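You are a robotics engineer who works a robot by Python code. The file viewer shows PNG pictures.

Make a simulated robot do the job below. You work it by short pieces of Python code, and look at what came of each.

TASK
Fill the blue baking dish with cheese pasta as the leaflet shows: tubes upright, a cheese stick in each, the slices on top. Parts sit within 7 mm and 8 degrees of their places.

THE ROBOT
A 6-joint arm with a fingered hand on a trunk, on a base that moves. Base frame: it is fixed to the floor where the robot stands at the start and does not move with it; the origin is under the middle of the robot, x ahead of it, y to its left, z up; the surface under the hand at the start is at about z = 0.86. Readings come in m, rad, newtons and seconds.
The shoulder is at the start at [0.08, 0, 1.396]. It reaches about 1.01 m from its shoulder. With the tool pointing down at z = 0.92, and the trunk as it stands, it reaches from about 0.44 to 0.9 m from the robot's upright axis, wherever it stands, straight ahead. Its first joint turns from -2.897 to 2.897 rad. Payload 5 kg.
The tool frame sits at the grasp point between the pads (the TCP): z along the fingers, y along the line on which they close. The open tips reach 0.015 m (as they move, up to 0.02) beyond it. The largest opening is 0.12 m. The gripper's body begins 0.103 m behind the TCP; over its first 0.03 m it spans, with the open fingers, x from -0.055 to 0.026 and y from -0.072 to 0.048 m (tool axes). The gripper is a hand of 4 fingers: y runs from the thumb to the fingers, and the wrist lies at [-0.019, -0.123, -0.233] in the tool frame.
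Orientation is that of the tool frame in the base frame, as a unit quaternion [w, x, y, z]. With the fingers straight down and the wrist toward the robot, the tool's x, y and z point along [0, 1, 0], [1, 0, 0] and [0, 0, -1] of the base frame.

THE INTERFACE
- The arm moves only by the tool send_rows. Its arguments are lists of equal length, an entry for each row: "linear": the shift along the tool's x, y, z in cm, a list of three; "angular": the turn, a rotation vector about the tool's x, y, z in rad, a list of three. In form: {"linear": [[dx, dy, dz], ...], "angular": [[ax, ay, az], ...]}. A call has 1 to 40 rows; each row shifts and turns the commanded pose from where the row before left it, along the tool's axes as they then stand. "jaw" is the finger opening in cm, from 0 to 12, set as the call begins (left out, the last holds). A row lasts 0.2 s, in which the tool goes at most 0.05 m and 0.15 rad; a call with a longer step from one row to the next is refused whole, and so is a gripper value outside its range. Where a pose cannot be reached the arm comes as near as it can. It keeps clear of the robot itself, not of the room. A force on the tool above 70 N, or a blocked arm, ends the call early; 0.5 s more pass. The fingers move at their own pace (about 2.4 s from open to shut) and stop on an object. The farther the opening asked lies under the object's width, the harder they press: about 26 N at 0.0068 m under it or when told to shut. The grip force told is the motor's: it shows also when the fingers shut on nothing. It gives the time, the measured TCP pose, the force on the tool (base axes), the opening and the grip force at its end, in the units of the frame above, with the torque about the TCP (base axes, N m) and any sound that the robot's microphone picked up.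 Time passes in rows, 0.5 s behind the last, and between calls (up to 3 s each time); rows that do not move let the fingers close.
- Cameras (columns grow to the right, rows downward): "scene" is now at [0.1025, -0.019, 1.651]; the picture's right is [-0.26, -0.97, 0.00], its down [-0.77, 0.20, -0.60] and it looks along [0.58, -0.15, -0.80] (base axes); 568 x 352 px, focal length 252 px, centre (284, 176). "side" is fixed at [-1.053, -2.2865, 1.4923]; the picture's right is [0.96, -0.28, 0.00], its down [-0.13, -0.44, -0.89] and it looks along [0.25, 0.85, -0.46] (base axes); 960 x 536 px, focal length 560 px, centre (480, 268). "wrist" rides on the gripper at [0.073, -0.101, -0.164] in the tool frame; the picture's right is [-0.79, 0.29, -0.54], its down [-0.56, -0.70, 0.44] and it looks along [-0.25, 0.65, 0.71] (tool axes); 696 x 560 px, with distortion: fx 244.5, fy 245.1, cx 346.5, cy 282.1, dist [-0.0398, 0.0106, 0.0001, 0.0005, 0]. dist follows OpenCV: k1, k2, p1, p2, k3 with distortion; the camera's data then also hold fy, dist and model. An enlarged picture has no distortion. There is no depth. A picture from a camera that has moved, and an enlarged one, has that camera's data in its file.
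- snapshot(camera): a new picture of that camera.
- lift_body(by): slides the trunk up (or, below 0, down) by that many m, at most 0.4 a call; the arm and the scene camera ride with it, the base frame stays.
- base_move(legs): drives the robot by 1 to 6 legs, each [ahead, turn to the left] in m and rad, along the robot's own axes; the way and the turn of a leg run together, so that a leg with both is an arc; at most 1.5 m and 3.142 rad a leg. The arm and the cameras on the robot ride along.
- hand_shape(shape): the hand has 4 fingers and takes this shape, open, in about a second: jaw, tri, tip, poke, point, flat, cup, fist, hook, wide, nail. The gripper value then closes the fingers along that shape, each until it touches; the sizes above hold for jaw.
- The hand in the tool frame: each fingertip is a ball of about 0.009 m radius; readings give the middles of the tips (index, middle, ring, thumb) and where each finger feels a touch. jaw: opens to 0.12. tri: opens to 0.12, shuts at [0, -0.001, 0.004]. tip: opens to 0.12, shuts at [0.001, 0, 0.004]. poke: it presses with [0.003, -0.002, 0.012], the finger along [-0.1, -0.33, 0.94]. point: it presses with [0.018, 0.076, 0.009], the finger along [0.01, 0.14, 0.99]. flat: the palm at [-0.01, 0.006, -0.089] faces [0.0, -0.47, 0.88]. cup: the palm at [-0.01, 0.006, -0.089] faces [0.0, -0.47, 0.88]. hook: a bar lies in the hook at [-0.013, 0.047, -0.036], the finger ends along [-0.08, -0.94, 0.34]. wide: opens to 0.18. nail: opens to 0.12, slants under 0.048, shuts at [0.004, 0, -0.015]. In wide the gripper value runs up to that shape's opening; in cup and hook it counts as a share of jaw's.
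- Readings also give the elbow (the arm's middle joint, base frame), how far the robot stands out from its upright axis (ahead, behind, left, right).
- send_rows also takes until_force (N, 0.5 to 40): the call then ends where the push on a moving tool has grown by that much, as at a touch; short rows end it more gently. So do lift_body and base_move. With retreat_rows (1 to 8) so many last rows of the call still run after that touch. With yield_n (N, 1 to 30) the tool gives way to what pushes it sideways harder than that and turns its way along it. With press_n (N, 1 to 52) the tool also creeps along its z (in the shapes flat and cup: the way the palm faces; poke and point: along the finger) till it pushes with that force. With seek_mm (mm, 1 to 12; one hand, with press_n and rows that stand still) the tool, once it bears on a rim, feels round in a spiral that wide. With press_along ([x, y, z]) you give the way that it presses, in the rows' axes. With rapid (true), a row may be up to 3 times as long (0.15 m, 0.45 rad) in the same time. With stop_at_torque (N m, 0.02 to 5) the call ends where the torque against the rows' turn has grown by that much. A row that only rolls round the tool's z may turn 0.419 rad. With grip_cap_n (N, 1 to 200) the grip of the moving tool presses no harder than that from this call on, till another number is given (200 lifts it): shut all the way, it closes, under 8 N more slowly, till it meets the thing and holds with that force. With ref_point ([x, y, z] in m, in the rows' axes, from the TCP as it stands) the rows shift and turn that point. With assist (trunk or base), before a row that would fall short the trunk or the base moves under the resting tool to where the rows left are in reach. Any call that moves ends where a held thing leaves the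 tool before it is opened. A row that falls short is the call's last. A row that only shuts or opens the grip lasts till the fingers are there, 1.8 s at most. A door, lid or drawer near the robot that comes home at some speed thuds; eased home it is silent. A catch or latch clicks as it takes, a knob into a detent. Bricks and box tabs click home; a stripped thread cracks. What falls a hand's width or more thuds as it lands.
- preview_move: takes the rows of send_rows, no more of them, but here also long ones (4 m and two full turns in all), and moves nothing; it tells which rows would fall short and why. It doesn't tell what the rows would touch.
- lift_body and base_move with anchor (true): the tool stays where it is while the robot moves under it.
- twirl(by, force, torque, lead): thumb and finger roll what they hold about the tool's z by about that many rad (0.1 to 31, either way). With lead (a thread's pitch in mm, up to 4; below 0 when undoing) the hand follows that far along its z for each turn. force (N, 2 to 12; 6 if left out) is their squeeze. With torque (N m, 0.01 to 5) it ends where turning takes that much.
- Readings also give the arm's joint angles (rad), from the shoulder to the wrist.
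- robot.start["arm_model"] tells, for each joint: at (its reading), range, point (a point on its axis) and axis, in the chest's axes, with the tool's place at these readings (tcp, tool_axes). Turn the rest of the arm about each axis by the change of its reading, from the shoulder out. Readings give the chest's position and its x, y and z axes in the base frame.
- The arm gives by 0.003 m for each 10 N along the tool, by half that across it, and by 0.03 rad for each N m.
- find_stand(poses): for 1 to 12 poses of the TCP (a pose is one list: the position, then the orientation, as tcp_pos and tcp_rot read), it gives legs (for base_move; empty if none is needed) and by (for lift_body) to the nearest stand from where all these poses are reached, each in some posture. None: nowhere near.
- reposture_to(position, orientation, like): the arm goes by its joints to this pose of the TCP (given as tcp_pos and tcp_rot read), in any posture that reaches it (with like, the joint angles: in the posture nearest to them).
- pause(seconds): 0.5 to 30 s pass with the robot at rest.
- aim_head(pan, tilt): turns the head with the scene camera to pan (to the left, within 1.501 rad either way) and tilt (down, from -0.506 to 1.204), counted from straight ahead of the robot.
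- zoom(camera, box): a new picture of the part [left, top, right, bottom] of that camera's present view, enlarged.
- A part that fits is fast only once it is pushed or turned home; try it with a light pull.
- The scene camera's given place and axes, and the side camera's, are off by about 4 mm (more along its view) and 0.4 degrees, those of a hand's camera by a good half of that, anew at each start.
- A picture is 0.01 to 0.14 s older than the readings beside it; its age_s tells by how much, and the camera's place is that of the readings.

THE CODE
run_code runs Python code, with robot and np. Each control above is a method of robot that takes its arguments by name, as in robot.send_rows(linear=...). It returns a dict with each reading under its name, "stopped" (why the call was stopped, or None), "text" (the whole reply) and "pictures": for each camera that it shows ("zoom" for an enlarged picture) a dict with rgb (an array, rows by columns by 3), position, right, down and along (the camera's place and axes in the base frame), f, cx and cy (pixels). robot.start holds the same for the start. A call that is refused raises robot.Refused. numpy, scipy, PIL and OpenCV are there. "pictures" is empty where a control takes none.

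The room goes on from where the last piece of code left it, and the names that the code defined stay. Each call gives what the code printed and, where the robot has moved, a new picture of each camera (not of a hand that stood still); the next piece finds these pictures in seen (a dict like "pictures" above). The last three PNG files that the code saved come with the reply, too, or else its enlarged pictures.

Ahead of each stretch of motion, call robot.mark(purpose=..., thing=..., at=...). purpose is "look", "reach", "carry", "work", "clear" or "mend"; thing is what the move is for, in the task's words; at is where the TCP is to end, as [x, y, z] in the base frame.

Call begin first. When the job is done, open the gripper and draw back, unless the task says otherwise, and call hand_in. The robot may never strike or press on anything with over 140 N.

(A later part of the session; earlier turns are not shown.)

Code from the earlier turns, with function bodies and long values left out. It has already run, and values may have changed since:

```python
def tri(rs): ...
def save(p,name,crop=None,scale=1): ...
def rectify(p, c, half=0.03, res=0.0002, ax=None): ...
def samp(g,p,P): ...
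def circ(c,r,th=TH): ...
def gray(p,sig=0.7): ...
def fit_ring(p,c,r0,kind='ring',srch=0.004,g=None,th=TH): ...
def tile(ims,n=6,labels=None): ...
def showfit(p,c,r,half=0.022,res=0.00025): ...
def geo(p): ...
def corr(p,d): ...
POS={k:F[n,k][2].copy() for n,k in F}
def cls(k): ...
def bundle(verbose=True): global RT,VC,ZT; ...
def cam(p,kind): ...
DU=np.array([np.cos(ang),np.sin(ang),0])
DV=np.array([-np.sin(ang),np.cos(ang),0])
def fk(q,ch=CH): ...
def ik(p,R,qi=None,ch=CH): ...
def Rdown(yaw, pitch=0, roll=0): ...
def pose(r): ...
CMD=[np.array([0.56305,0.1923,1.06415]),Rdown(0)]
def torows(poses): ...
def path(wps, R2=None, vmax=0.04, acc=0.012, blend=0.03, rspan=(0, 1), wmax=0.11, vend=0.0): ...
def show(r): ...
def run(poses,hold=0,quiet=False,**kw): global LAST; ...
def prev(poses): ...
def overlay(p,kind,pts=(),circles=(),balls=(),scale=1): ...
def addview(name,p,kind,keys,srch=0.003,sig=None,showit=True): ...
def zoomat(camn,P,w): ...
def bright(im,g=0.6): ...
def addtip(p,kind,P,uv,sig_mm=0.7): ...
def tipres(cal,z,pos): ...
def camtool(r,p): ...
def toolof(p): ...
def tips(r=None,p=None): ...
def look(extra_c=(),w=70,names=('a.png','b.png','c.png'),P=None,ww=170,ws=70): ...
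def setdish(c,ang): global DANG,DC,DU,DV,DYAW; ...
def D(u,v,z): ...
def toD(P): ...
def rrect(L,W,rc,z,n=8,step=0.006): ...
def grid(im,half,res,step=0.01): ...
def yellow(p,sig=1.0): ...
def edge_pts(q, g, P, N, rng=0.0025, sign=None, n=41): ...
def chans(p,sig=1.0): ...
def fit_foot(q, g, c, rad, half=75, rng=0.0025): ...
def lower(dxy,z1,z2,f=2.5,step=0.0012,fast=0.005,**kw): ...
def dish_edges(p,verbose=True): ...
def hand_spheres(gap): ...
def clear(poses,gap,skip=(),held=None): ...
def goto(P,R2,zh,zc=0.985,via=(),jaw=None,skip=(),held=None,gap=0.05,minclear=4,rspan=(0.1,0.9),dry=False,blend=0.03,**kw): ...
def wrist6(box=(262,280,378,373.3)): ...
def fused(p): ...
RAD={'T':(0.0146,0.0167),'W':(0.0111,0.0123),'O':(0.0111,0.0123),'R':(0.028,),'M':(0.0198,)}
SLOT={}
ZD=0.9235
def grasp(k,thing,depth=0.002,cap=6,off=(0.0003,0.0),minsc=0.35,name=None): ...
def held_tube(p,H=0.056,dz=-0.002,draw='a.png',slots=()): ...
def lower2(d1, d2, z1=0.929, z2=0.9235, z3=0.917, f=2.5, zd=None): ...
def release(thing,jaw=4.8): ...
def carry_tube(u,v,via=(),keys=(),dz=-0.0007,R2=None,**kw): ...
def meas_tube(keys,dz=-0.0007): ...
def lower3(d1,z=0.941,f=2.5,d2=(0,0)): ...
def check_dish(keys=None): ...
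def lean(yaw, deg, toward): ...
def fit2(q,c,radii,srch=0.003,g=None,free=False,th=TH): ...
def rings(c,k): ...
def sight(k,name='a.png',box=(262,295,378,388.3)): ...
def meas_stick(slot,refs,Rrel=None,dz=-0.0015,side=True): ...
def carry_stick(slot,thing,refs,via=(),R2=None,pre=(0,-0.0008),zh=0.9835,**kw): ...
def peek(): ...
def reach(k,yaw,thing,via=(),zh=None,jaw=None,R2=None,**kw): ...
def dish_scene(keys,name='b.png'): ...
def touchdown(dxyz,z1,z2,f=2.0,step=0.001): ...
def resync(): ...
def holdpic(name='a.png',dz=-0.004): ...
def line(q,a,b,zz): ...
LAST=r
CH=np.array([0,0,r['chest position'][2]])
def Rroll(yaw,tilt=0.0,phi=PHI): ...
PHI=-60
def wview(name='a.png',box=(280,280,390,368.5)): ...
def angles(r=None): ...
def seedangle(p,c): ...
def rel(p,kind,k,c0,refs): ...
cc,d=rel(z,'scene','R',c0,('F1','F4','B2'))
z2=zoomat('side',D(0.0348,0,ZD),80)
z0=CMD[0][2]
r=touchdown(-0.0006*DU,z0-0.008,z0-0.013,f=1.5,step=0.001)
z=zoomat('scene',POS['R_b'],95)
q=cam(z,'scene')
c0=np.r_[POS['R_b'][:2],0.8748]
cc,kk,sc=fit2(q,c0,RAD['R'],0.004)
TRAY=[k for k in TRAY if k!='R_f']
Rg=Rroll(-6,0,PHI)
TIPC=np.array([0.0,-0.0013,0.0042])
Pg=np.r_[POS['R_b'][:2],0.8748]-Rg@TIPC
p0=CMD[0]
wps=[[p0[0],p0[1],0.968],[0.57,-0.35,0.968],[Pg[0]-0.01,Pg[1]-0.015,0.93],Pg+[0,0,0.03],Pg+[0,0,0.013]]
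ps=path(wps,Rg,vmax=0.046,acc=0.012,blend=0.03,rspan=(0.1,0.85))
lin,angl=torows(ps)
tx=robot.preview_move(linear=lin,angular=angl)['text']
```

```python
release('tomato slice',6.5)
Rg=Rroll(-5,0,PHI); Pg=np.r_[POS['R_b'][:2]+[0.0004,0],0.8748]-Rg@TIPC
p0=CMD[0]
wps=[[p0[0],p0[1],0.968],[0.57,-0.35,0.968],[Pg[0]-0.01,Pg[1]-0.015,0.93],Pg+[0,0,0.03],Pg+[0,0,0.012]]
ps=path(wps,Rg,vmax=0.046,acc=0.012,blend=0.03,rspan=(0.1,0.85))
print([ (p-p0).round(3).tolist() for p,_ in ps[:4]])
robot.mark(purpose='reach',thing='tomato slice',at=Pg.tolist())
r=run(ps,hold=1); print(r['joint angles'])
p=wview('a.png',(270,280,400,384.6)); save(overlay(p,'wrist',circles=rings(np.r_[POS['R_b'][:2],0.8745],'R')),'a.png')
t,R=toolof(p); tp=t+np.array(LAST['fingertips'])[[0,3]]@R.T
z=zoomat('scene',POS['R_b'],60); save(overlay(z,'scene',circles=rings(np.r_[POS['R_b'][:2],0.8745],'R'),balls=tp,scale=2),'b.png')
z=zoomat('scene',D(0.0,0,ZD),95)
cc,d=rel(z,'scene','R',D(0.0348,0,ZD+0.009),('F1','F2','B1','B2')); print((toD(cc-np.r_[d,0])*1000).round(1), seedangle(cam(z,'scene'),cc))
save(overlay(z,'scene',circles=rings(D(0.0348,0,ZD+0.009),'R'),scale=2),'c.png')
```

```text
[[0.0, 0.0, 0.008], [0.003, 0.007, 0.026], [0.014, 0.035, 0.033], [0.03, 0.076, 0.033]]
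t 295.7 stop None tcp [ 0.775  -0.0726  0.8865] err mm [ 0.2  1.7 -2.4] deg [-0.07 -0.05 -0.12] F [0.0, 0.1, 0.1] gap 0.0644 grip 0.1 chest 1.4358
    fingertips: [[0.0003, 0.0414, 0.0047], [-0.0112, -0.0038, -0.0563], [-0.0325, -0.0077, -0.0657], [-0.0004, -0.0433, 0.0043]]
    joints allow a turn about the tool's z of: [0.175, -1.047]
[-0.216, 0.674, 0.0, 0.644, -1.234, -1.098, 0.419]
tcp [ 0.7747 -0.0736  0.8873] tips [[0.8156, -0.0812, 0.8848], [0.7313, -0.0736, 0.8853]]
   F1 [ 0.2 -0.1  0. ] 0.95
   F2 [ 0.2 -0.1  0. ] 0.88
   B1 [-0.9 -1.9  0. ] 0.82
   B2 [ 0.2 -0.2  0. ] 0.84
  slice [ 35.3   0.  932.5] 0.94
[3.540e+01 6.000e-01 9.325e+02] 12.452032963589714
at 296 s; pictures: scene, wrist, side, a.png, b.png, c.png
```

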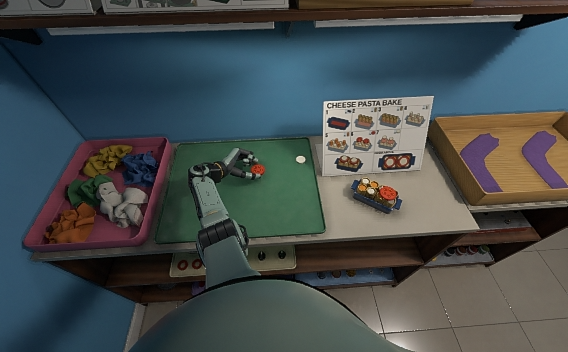

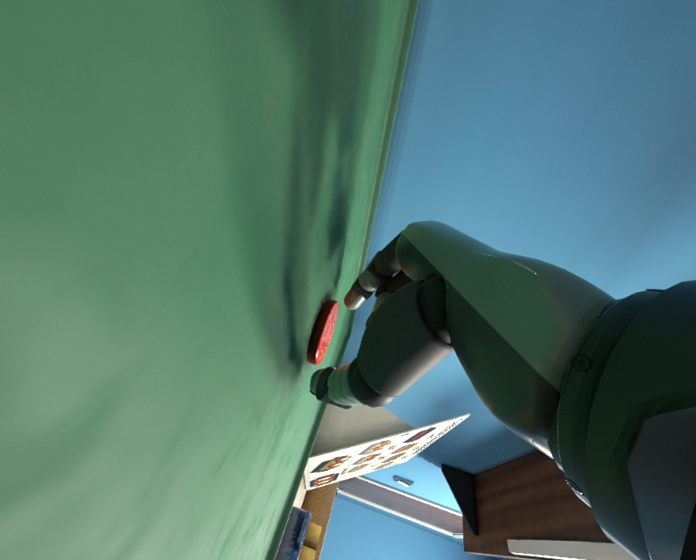

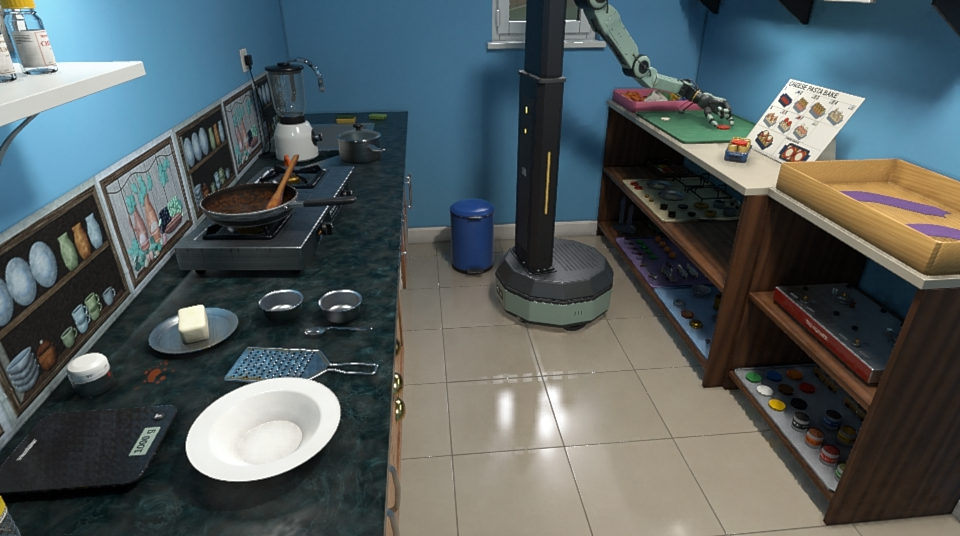

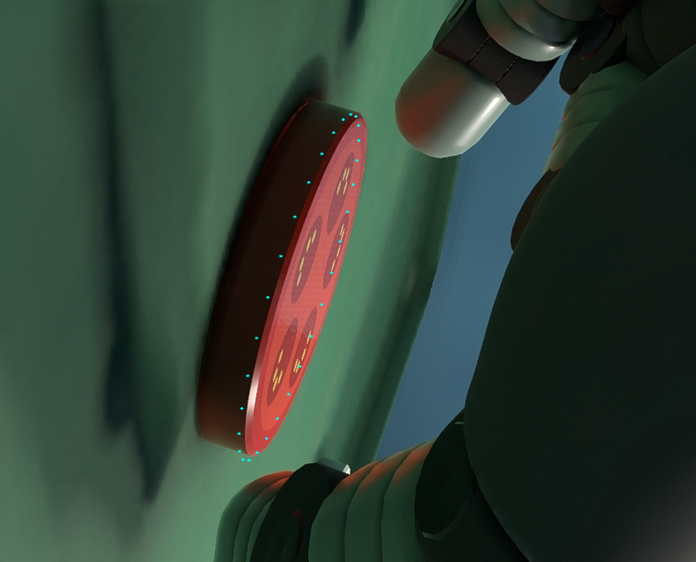

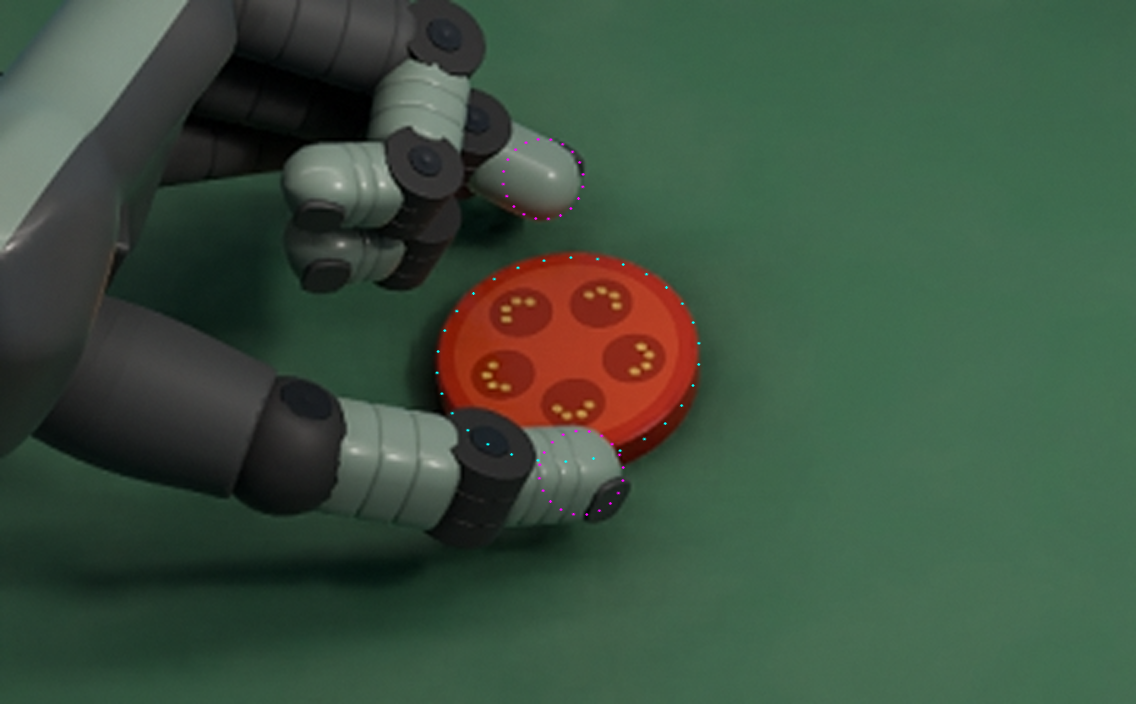

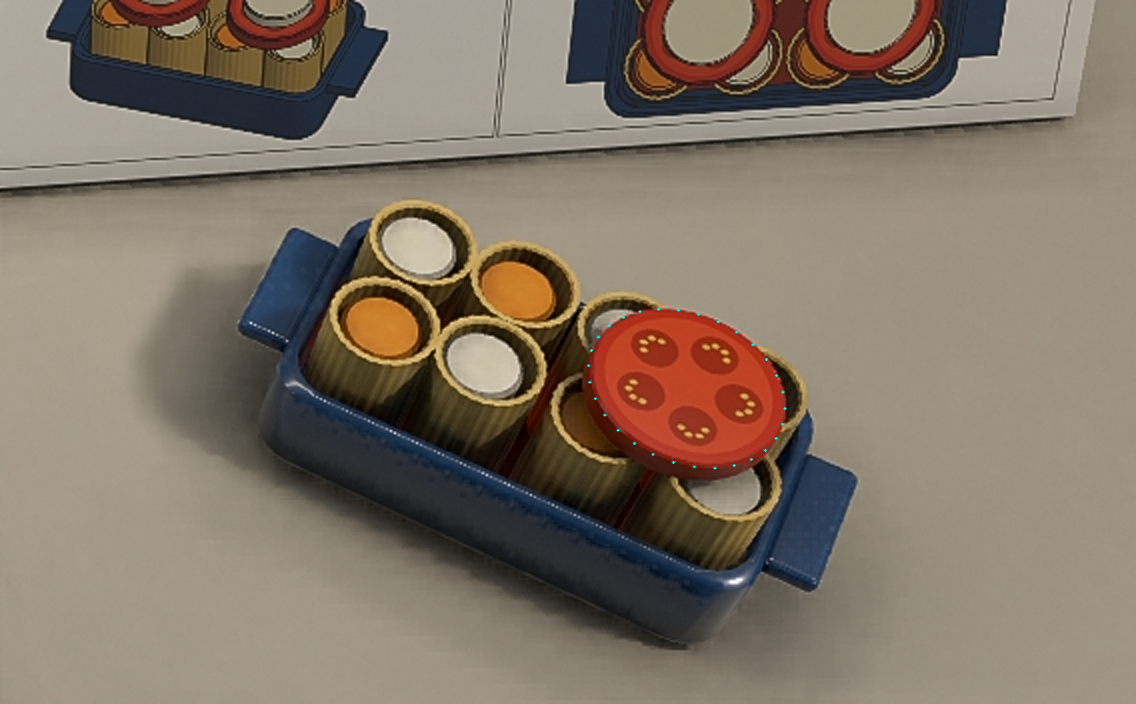

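```python
dn=(CMD[1].T@np.array([0,0,-1.])).tolist()
p0=CMD[0].copy(); R=CMD[1]
r=run([(p0+[0,-0.0003*i/3,-dz/1000],R) for i,dz in enumerate((3,5.5,7),1)],hold=6,press_n=4,press_along=dn)
print(tips().round(4)[[0,3]], r['wrist_torque'])
p=wview('a.png',(270,280,400,384.6))
z=zoomat('scene',POS['R_b'],60); save(z['rgb'],'c.png')
```

```text
t 298.0 stop None tcp [ 0.7758 -0.074   0.8755] err mm [ 1.   0.6 -6.4] deg [-0.24 -0.   -0.05] F [-0.5, 0.8, 5.9] gap 0.0665 grip 0.0 chest 1.4352
    mean force: [-0.28, -0.15, 4.32]
    fingertips: [[-0.0001, 0.0413, 0.0048], [-0.0112, -0.0038, -0.0563], [-0.0325, -0.0077, -0.0657], [-0.0002, -0.043, 0.004]]
    touch: [[0.0053, 0.0438, 0.0137], -, -, [0.0045, -0.0482, 0.0136]]
    joints allow a turn about the tool's z of: [0.0, -1.047]
[[ 0.8162 -0.0828  0.8752]
 [ 0.7323 -0.0749  0.8755]] [-0.05, 0.14, -0.04]
tcp [ 0.7754 -0.0745  0.8783] tips [[0.8161, -0.0823, 0.8761], [0.7322, -0.0744, 0.8763]]
at 298 s; pictures: scene, wrist, side, a.png, c.png
```

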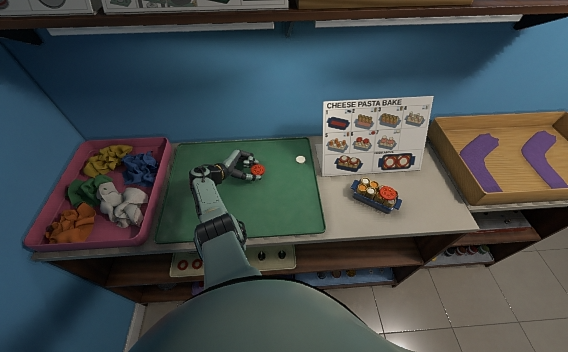

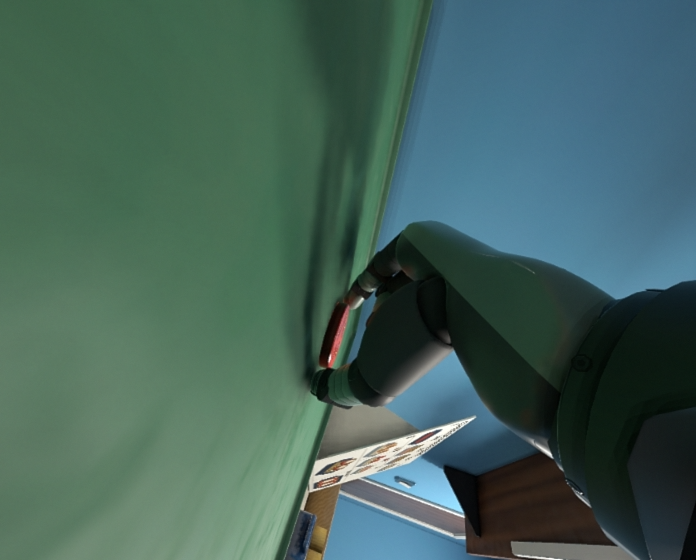

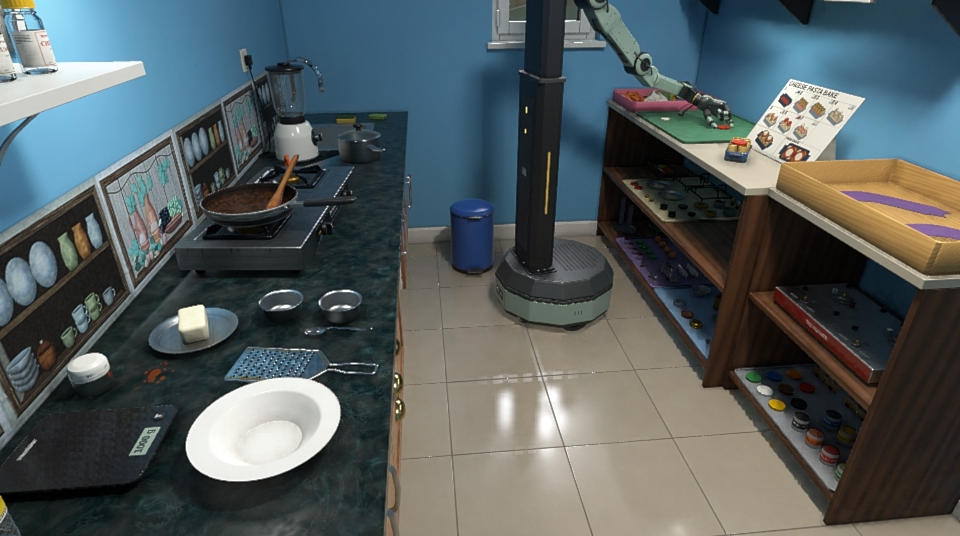

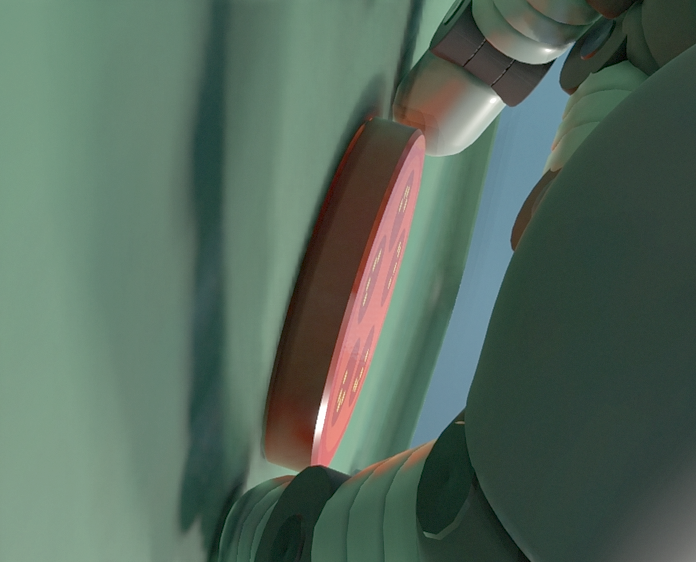

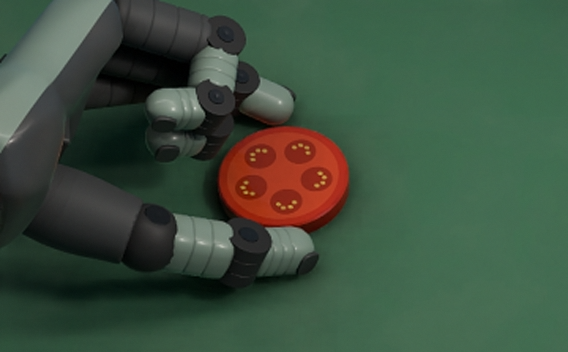

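```python
r=run([],hold=6,press_n=3,press_along=dn,jaw=0,grip_cap_n=3)
assert 0.052<r['finger_gap']<0.058 and r['grip_force']>2
resync(); CMD[0][2]-=0.001
robot.mark(purpose='carry',thing='tomato slice',at=D(-0.0348,0,0.936).tolist())
p0=CMD[0].copy(); R=CMD[1]
r=run([(p0+[0,0,dz/1000],R) for dz in (1.2,2.8,5,8,11.5,15)],hold=1)
print(tips().round(4)[[0,3]],angles())
holdpic('b.png',0.004)
p=wview('a.png',(270,280,400,384.6))
```

```text
t 299.4 stop None tcp [ 0.7758 -0.0742  0.8752] err mm [ 1.   0.4 -6.7] deg [ 0.04 -0.08 -0.01] F [-0.4, -0.1, 2.7] gap 0.051 grip 3.2 chest 1.4352
    mean force: [0.21, 0.32, 2.84]
    fingertips: [[-0.0001, 0.0347, 0.0054], [-0.0113, -0.0035, -0.0608], [-0.0339, -0.0075, -0.07], [-0.001, -0.0384, 0.0029]]
    touch: [[0.0019, 0.0312, 0.0094], -, -, [0.0006, -0.0333, 0.0062]]
    joints allow a turn about the tool's z of: [0.0, -1.047]
Traceback (most recent call last):
  File "code112", line 3, in <module>
    assert 0.052<r['finger_gap']<0.058 and r['grip_force']>2
           ^^^^^^^^^^^^^^^^^^^^^^^^^^^^^^^^^^^^^^^^^^^^^^^^^
AssertionError
at 299 s; pictures: scene, wrist, side
```

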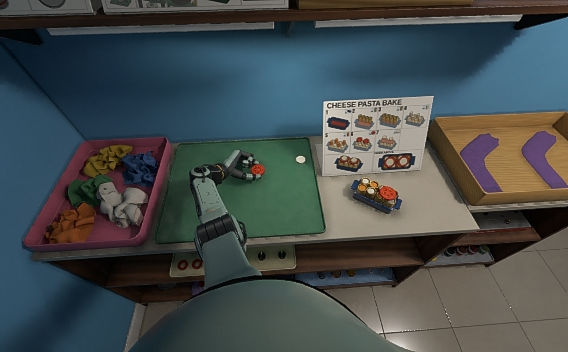

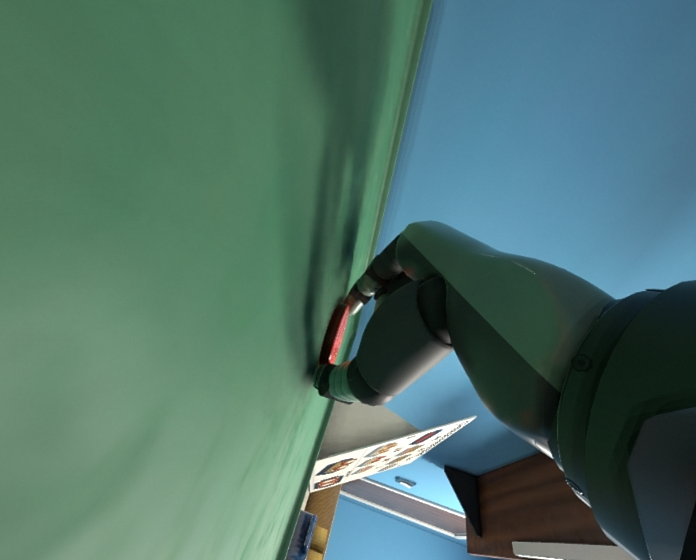

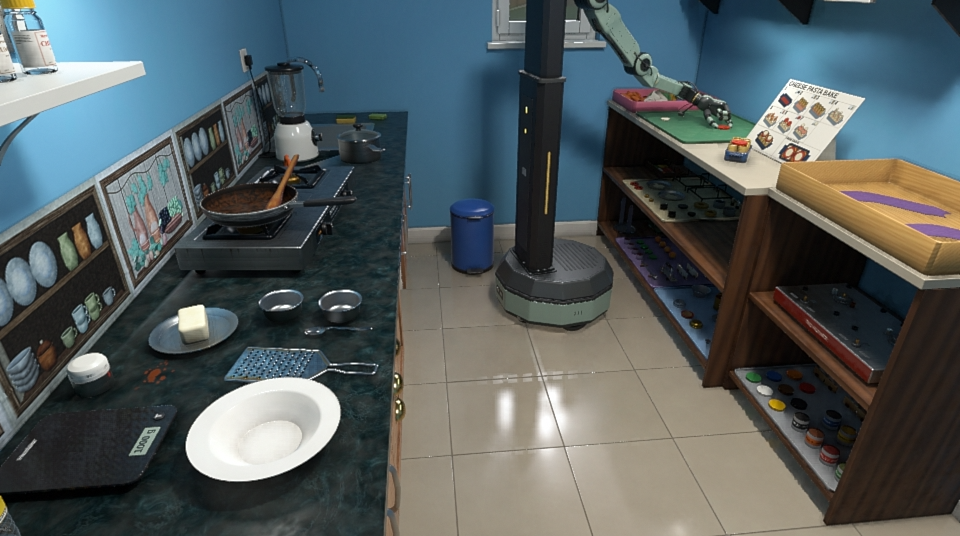

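```python
resync(); CMD[0][2]-=0.001
robot.mark(purpose='carry',thing='tomato slice',at=D(-0.0348,0,0.936).tolist())
p0=CMD[0].copy(); R=CMD[1]
r=run([(p0+[0,0,dz/1000],R) for dz in (1.2,2.8,5,8,11.5,15)],hold=1)
print(tips().round(4)[[0,3]],angles())
holdpic('b.png',0.004)
p=wview('a.png',(270,280,400,384.6))
```

```text
t 300.9 stop None tcp [ 0.7757 -0.0734  0.8881] err mm [ 0.9  1.2 -2.1] deg [ 0.12 -0.02 -0.05] F [0.7, 0.5, 0.0] gap 0.0506 grip 3.2 chest 1.4364
    fingertips: [[-0.0001, 0.0347, 0.0054], [-0.0107, -0.0035, -0.0641], [-0.0323, -0.0067, -0.0718], [-0.001, -0.0384, 0.0029]]
    touch: [[0.0001, 0.0276, 0.0051], -, -, [0.0005, -0.03, 0.0045]]
    joints allow a turn about the tool's z of: [0.175, -1.047]
[[ 0.8088 -0.0815  0.8864]
 [ 0.7361 -0.0733  0.8884]] [(0, 7.1), (14, 8.7)]
tcp [ 0.7751 -0.0739  0.8891] tips [[0.8092, -0.0817, 0.8865], [0.7365, -0.0735, 0.8885]]
at 301 s; pictures: scene, wrist, side, b.png, a.png
```

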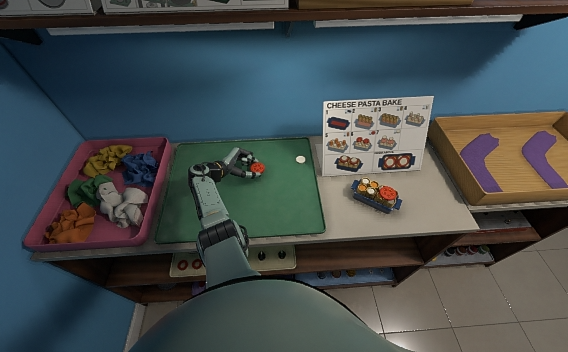

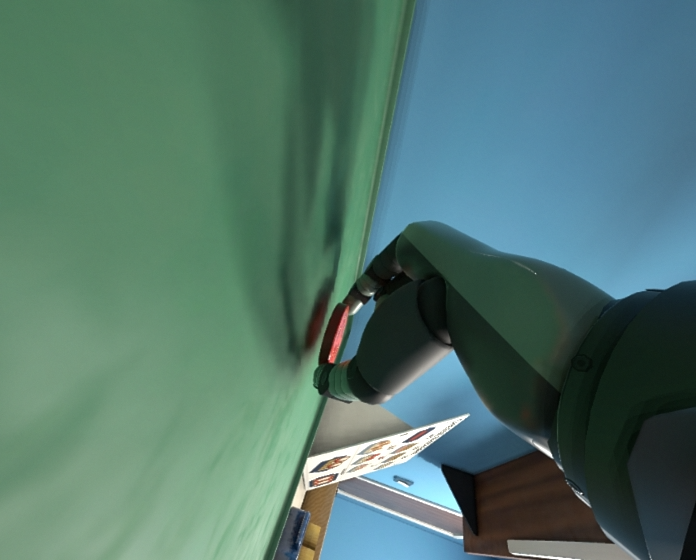

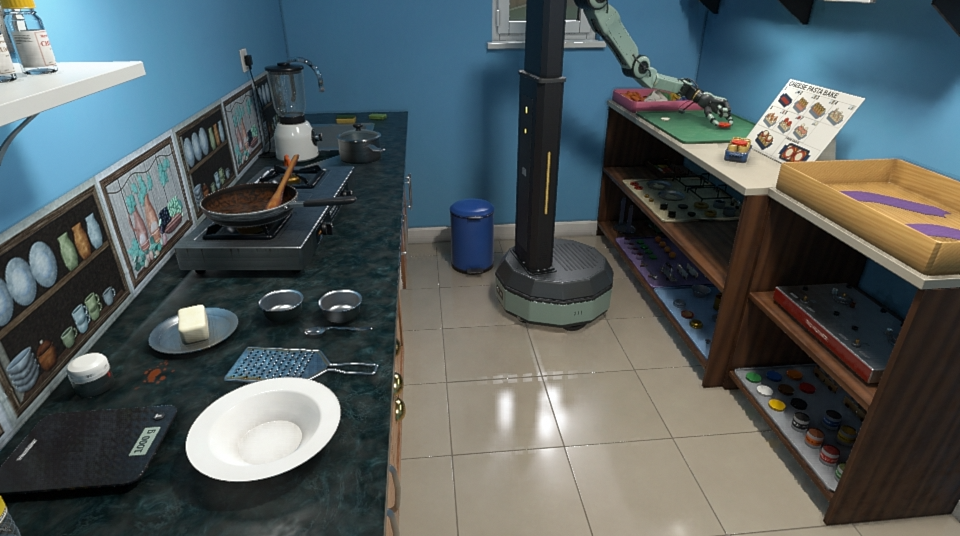

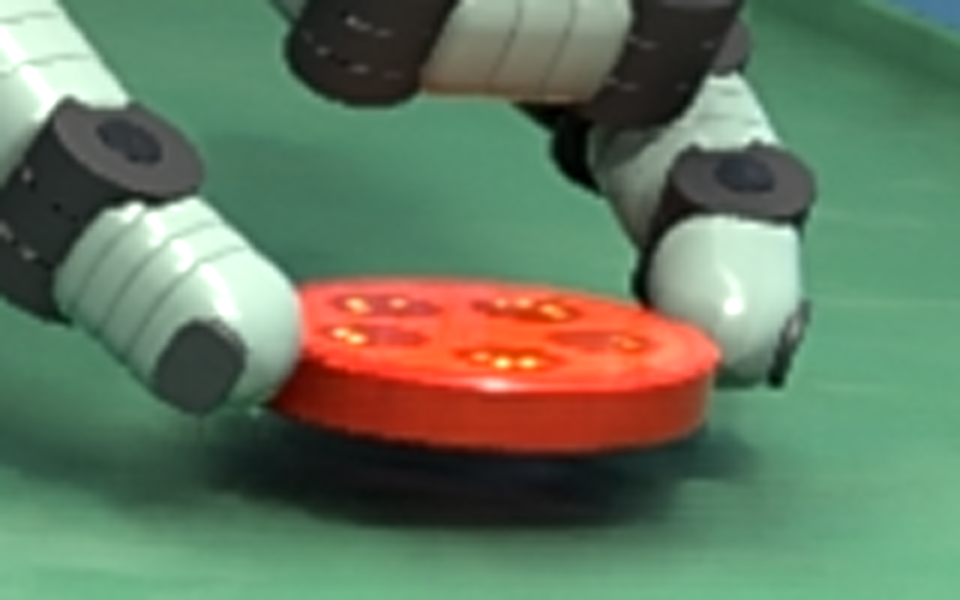

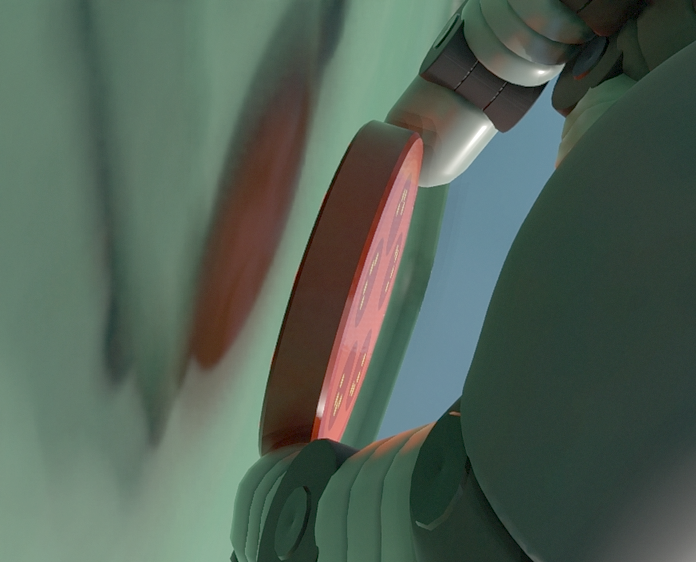

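```python
TRAY=[k for k in TRAY if k!='R_b']
Rp=Rroll(-32,0,PHI); OFF=np.array([-0.0032,-0.0022,0])
Pp=D(-0.0348,0,ZD+0.0115)-OFF
p0=CMD[0]
wps=[[p0[0]-0.004,p0[1]-0.003,0.915],[0.60,-0.30,0.959],[Pp[0],Pp[1],0.959],Pp+[0,0,0.011]]
ps=path(wps,Rp,vmax=0.036,acc=0.008,blend=0.04,rspan=(0.08,0.85)); print(len(ps),clear(ps,0.055))
lin,angl=torows(ps); tx=robot.preview_move(linear=lin,angular=angl)['text']; print(tx)
assert tx.startswith('every row')
r=run(ps,hold=1); print(angles())
t,R=toolof(robot.snapshot(camera='wrist')['pictures']['wrist']); zt=(t[2]+r['tcp_pos'][2])/2-0.0015
z=zoomat('scene',D(0.0,0,ZD),95)
cc,d=rel(z,'scene','R',np.r_[D(-0.0348,0,0)[:2],zt],('F1',)); print(seedangle(cam(z,'scene'),cc))
save(overlay(z,'scene',circles=rings(cc,'R')+rings(D(0.0353,0,ZD+0.009),'R')+[(D(*SLOT[s],ZD),0.0167) for s in ('F1','F2','F4')],scale=2),'a.png')
z2=zoomat('side',D(-0.0348,0,ZD),80); save(overlay(z2,'side',circles=rings(cc,'R')+rings(D(0.0353,0,ZD+0.009),'R')),'b.png')
p=wview('c.png',(270,280,400,384.6))
```

```text
18 {'leaflet': 52, 'M_l': 52, 'M_r': 76}
every row is in reach
fingertips at the last pose, as now bent (base frame): [[0.583, -0.481, 0.942], [0.579, -0.416, 0.986], [0.575, -0.417, 1.009], [0.522, -0.442, 0.944]]
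t 304.8 stop None tcp [ 0.5572 -0.459   0.9441] err mm [ 1.3  2.1 -1.9] deg [ 0.25  0.06 -0.13] F [1.6, 0.5, 0.2] gap 0.0507 grip 3.0 chest 1.4364
    fingertips: [[-0.0001, 0.0347, 0.0054], [-0.0107, -0.0035, -0.0641], [-0.0323, -0.0067, -0.0718], [-0.001, -0.0384, 0.0029]]
    touch: [[-0.0003, 0.0274, 0.0045], -, -, [0.001, -0.0295, 0.0048]]
    joints allow a turn about the tool's z of: [1.047, -1.745]
[(-5, 7.4), (17, 9.3)]
   F1 [ 3.6 -1.   0. ] 0.42
  slice [-3.570e+01  6.000e-01  9.433e+02] 0.83
3.124253643667685
tcp [ 0.5571 -0.4604  0.9452] tips [[0.584, -0.4828, 0.9426], [0.523, -0.4426, 0.9447]]
at 305 s; pictures: scene, wrist, side, a.png, b.png, c.png
```

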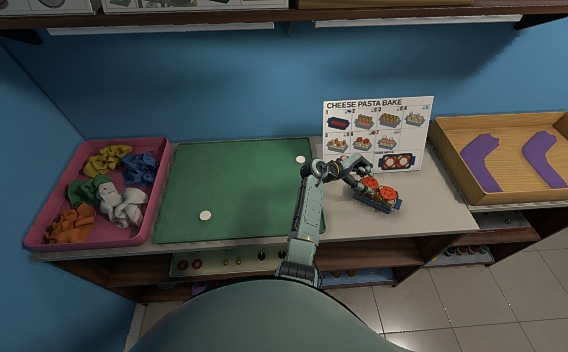

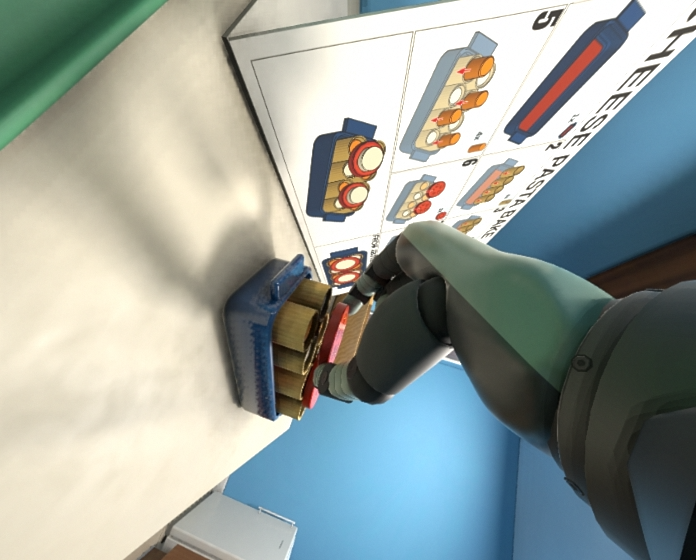

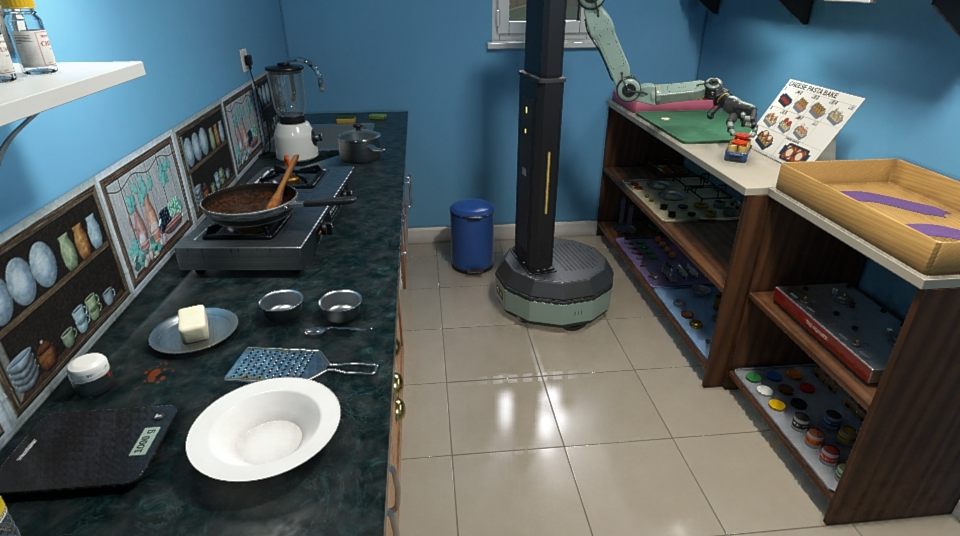

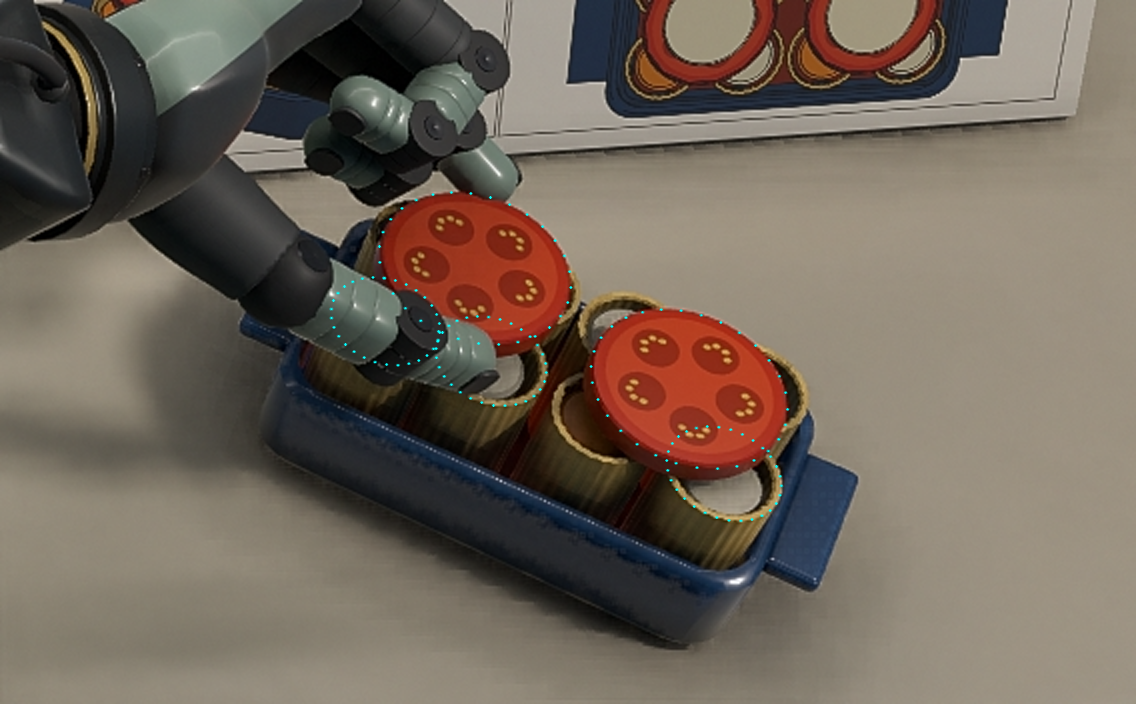

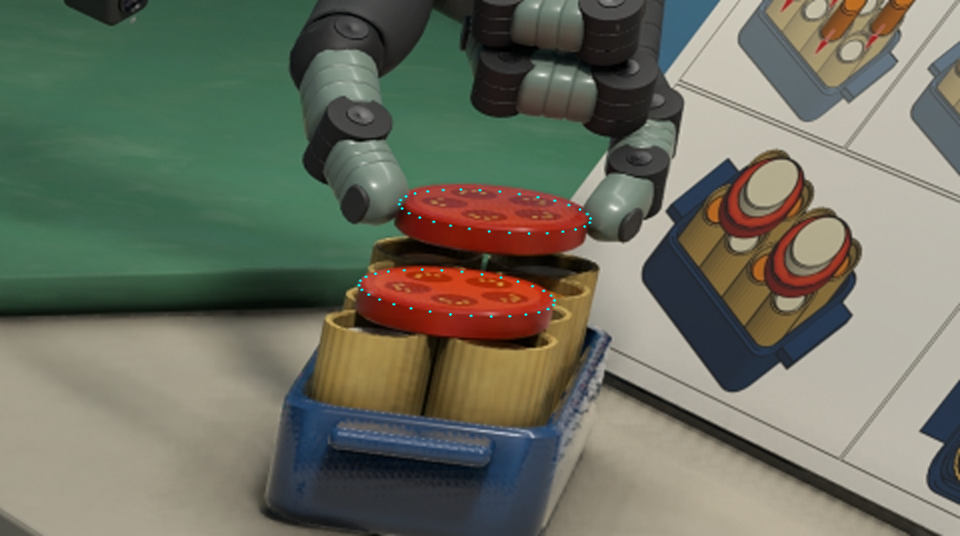

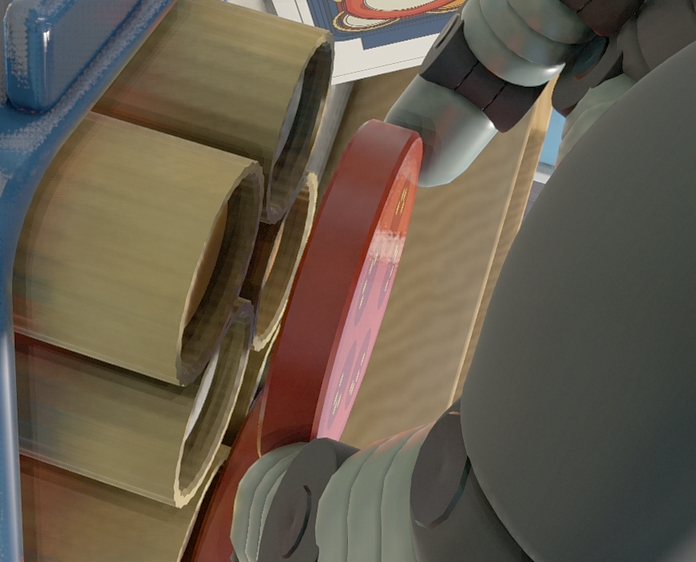

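```python
z0=CMD[0][2]
r=touchdown(0.0006*DU-0.0004*DV,z0-0.0085,z0-0.0135,f=1.5,step=0.001)
print(angles(), r['wrist_torque'])
holdpic('b.png',0.004)
p=wview('a.png',(270,280,400,384.6))
z=zoomat('scene',POS['M_r'],95); q=cam(z,'scene'); cc,kk,sc=fit2(q,POS['M_r'],RAD['M'],0.004); print('M_r',POS['M_r'],cc,sc); save(overlay(z,'scene',circles=rings(cc,'M'),scale=2),'c.png')
z=zoomat('scene',POS['M_l'],95); q=cam(z,'scene'); cc,kk,sc=fit2(q,POS['M_l'],RAD['M'],0.004); print('M_l',POS['M_l'],cc,sc)
```

```text
t 306.7 stop stopped in row 7: the force on the tool changed by as much as was asked; the commanded pose now lies on the row's line, as far along as the tool got tcp [ 0.5555 -0.4599  0.9343] err mm [0.3 1.3 1.8] deg [ 0.12 -0.12  0.  ] F [0.0, -1.4, 0.5] gap 0.0523 grip 2.6 chest 1.4364
    fingertips: [[-0.0001, 0.0347, 0.0054], [-0.0107, -0.0035, -0.0641], [-0.0323, -0.0067, -0.0718], [-0.001, -0.0375, 0.0042]]
    touch: [[0.0002, 0.0265, 0.0052], -, -, [-0.0005, -0.0299, 0.005]]
    joints allow a turn about the tool's z of: [1.047, -1.745]
    stopped in row 7: the force on the tool changed by as much as was asked; the commanded pose now lies on the row's line, as far along as the tool got
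STOPPED; CMD set to measured
[(1, 8.2), (6, 7.7)] [0.04, 0.04, 0.0]
tcp [ 0.5555 -0.4602  0.9345] tips [[0.5824, -0.4826, 0.9319], [0.5215, -0.4439, 0.9332]]
M_r [ 0.78425213 -0.26863904  0.87433462] [ 0.78470558 -0.26878317  0.87433462] 0.7732667572096737
M_l [0.60979328 0.14907497 0.87433462] [0.61047189 0.14950345 0.87433462] 0.7500360142930915
at 307 s; pictures: scene, wrist, side, b.png, a.png, c.png
```

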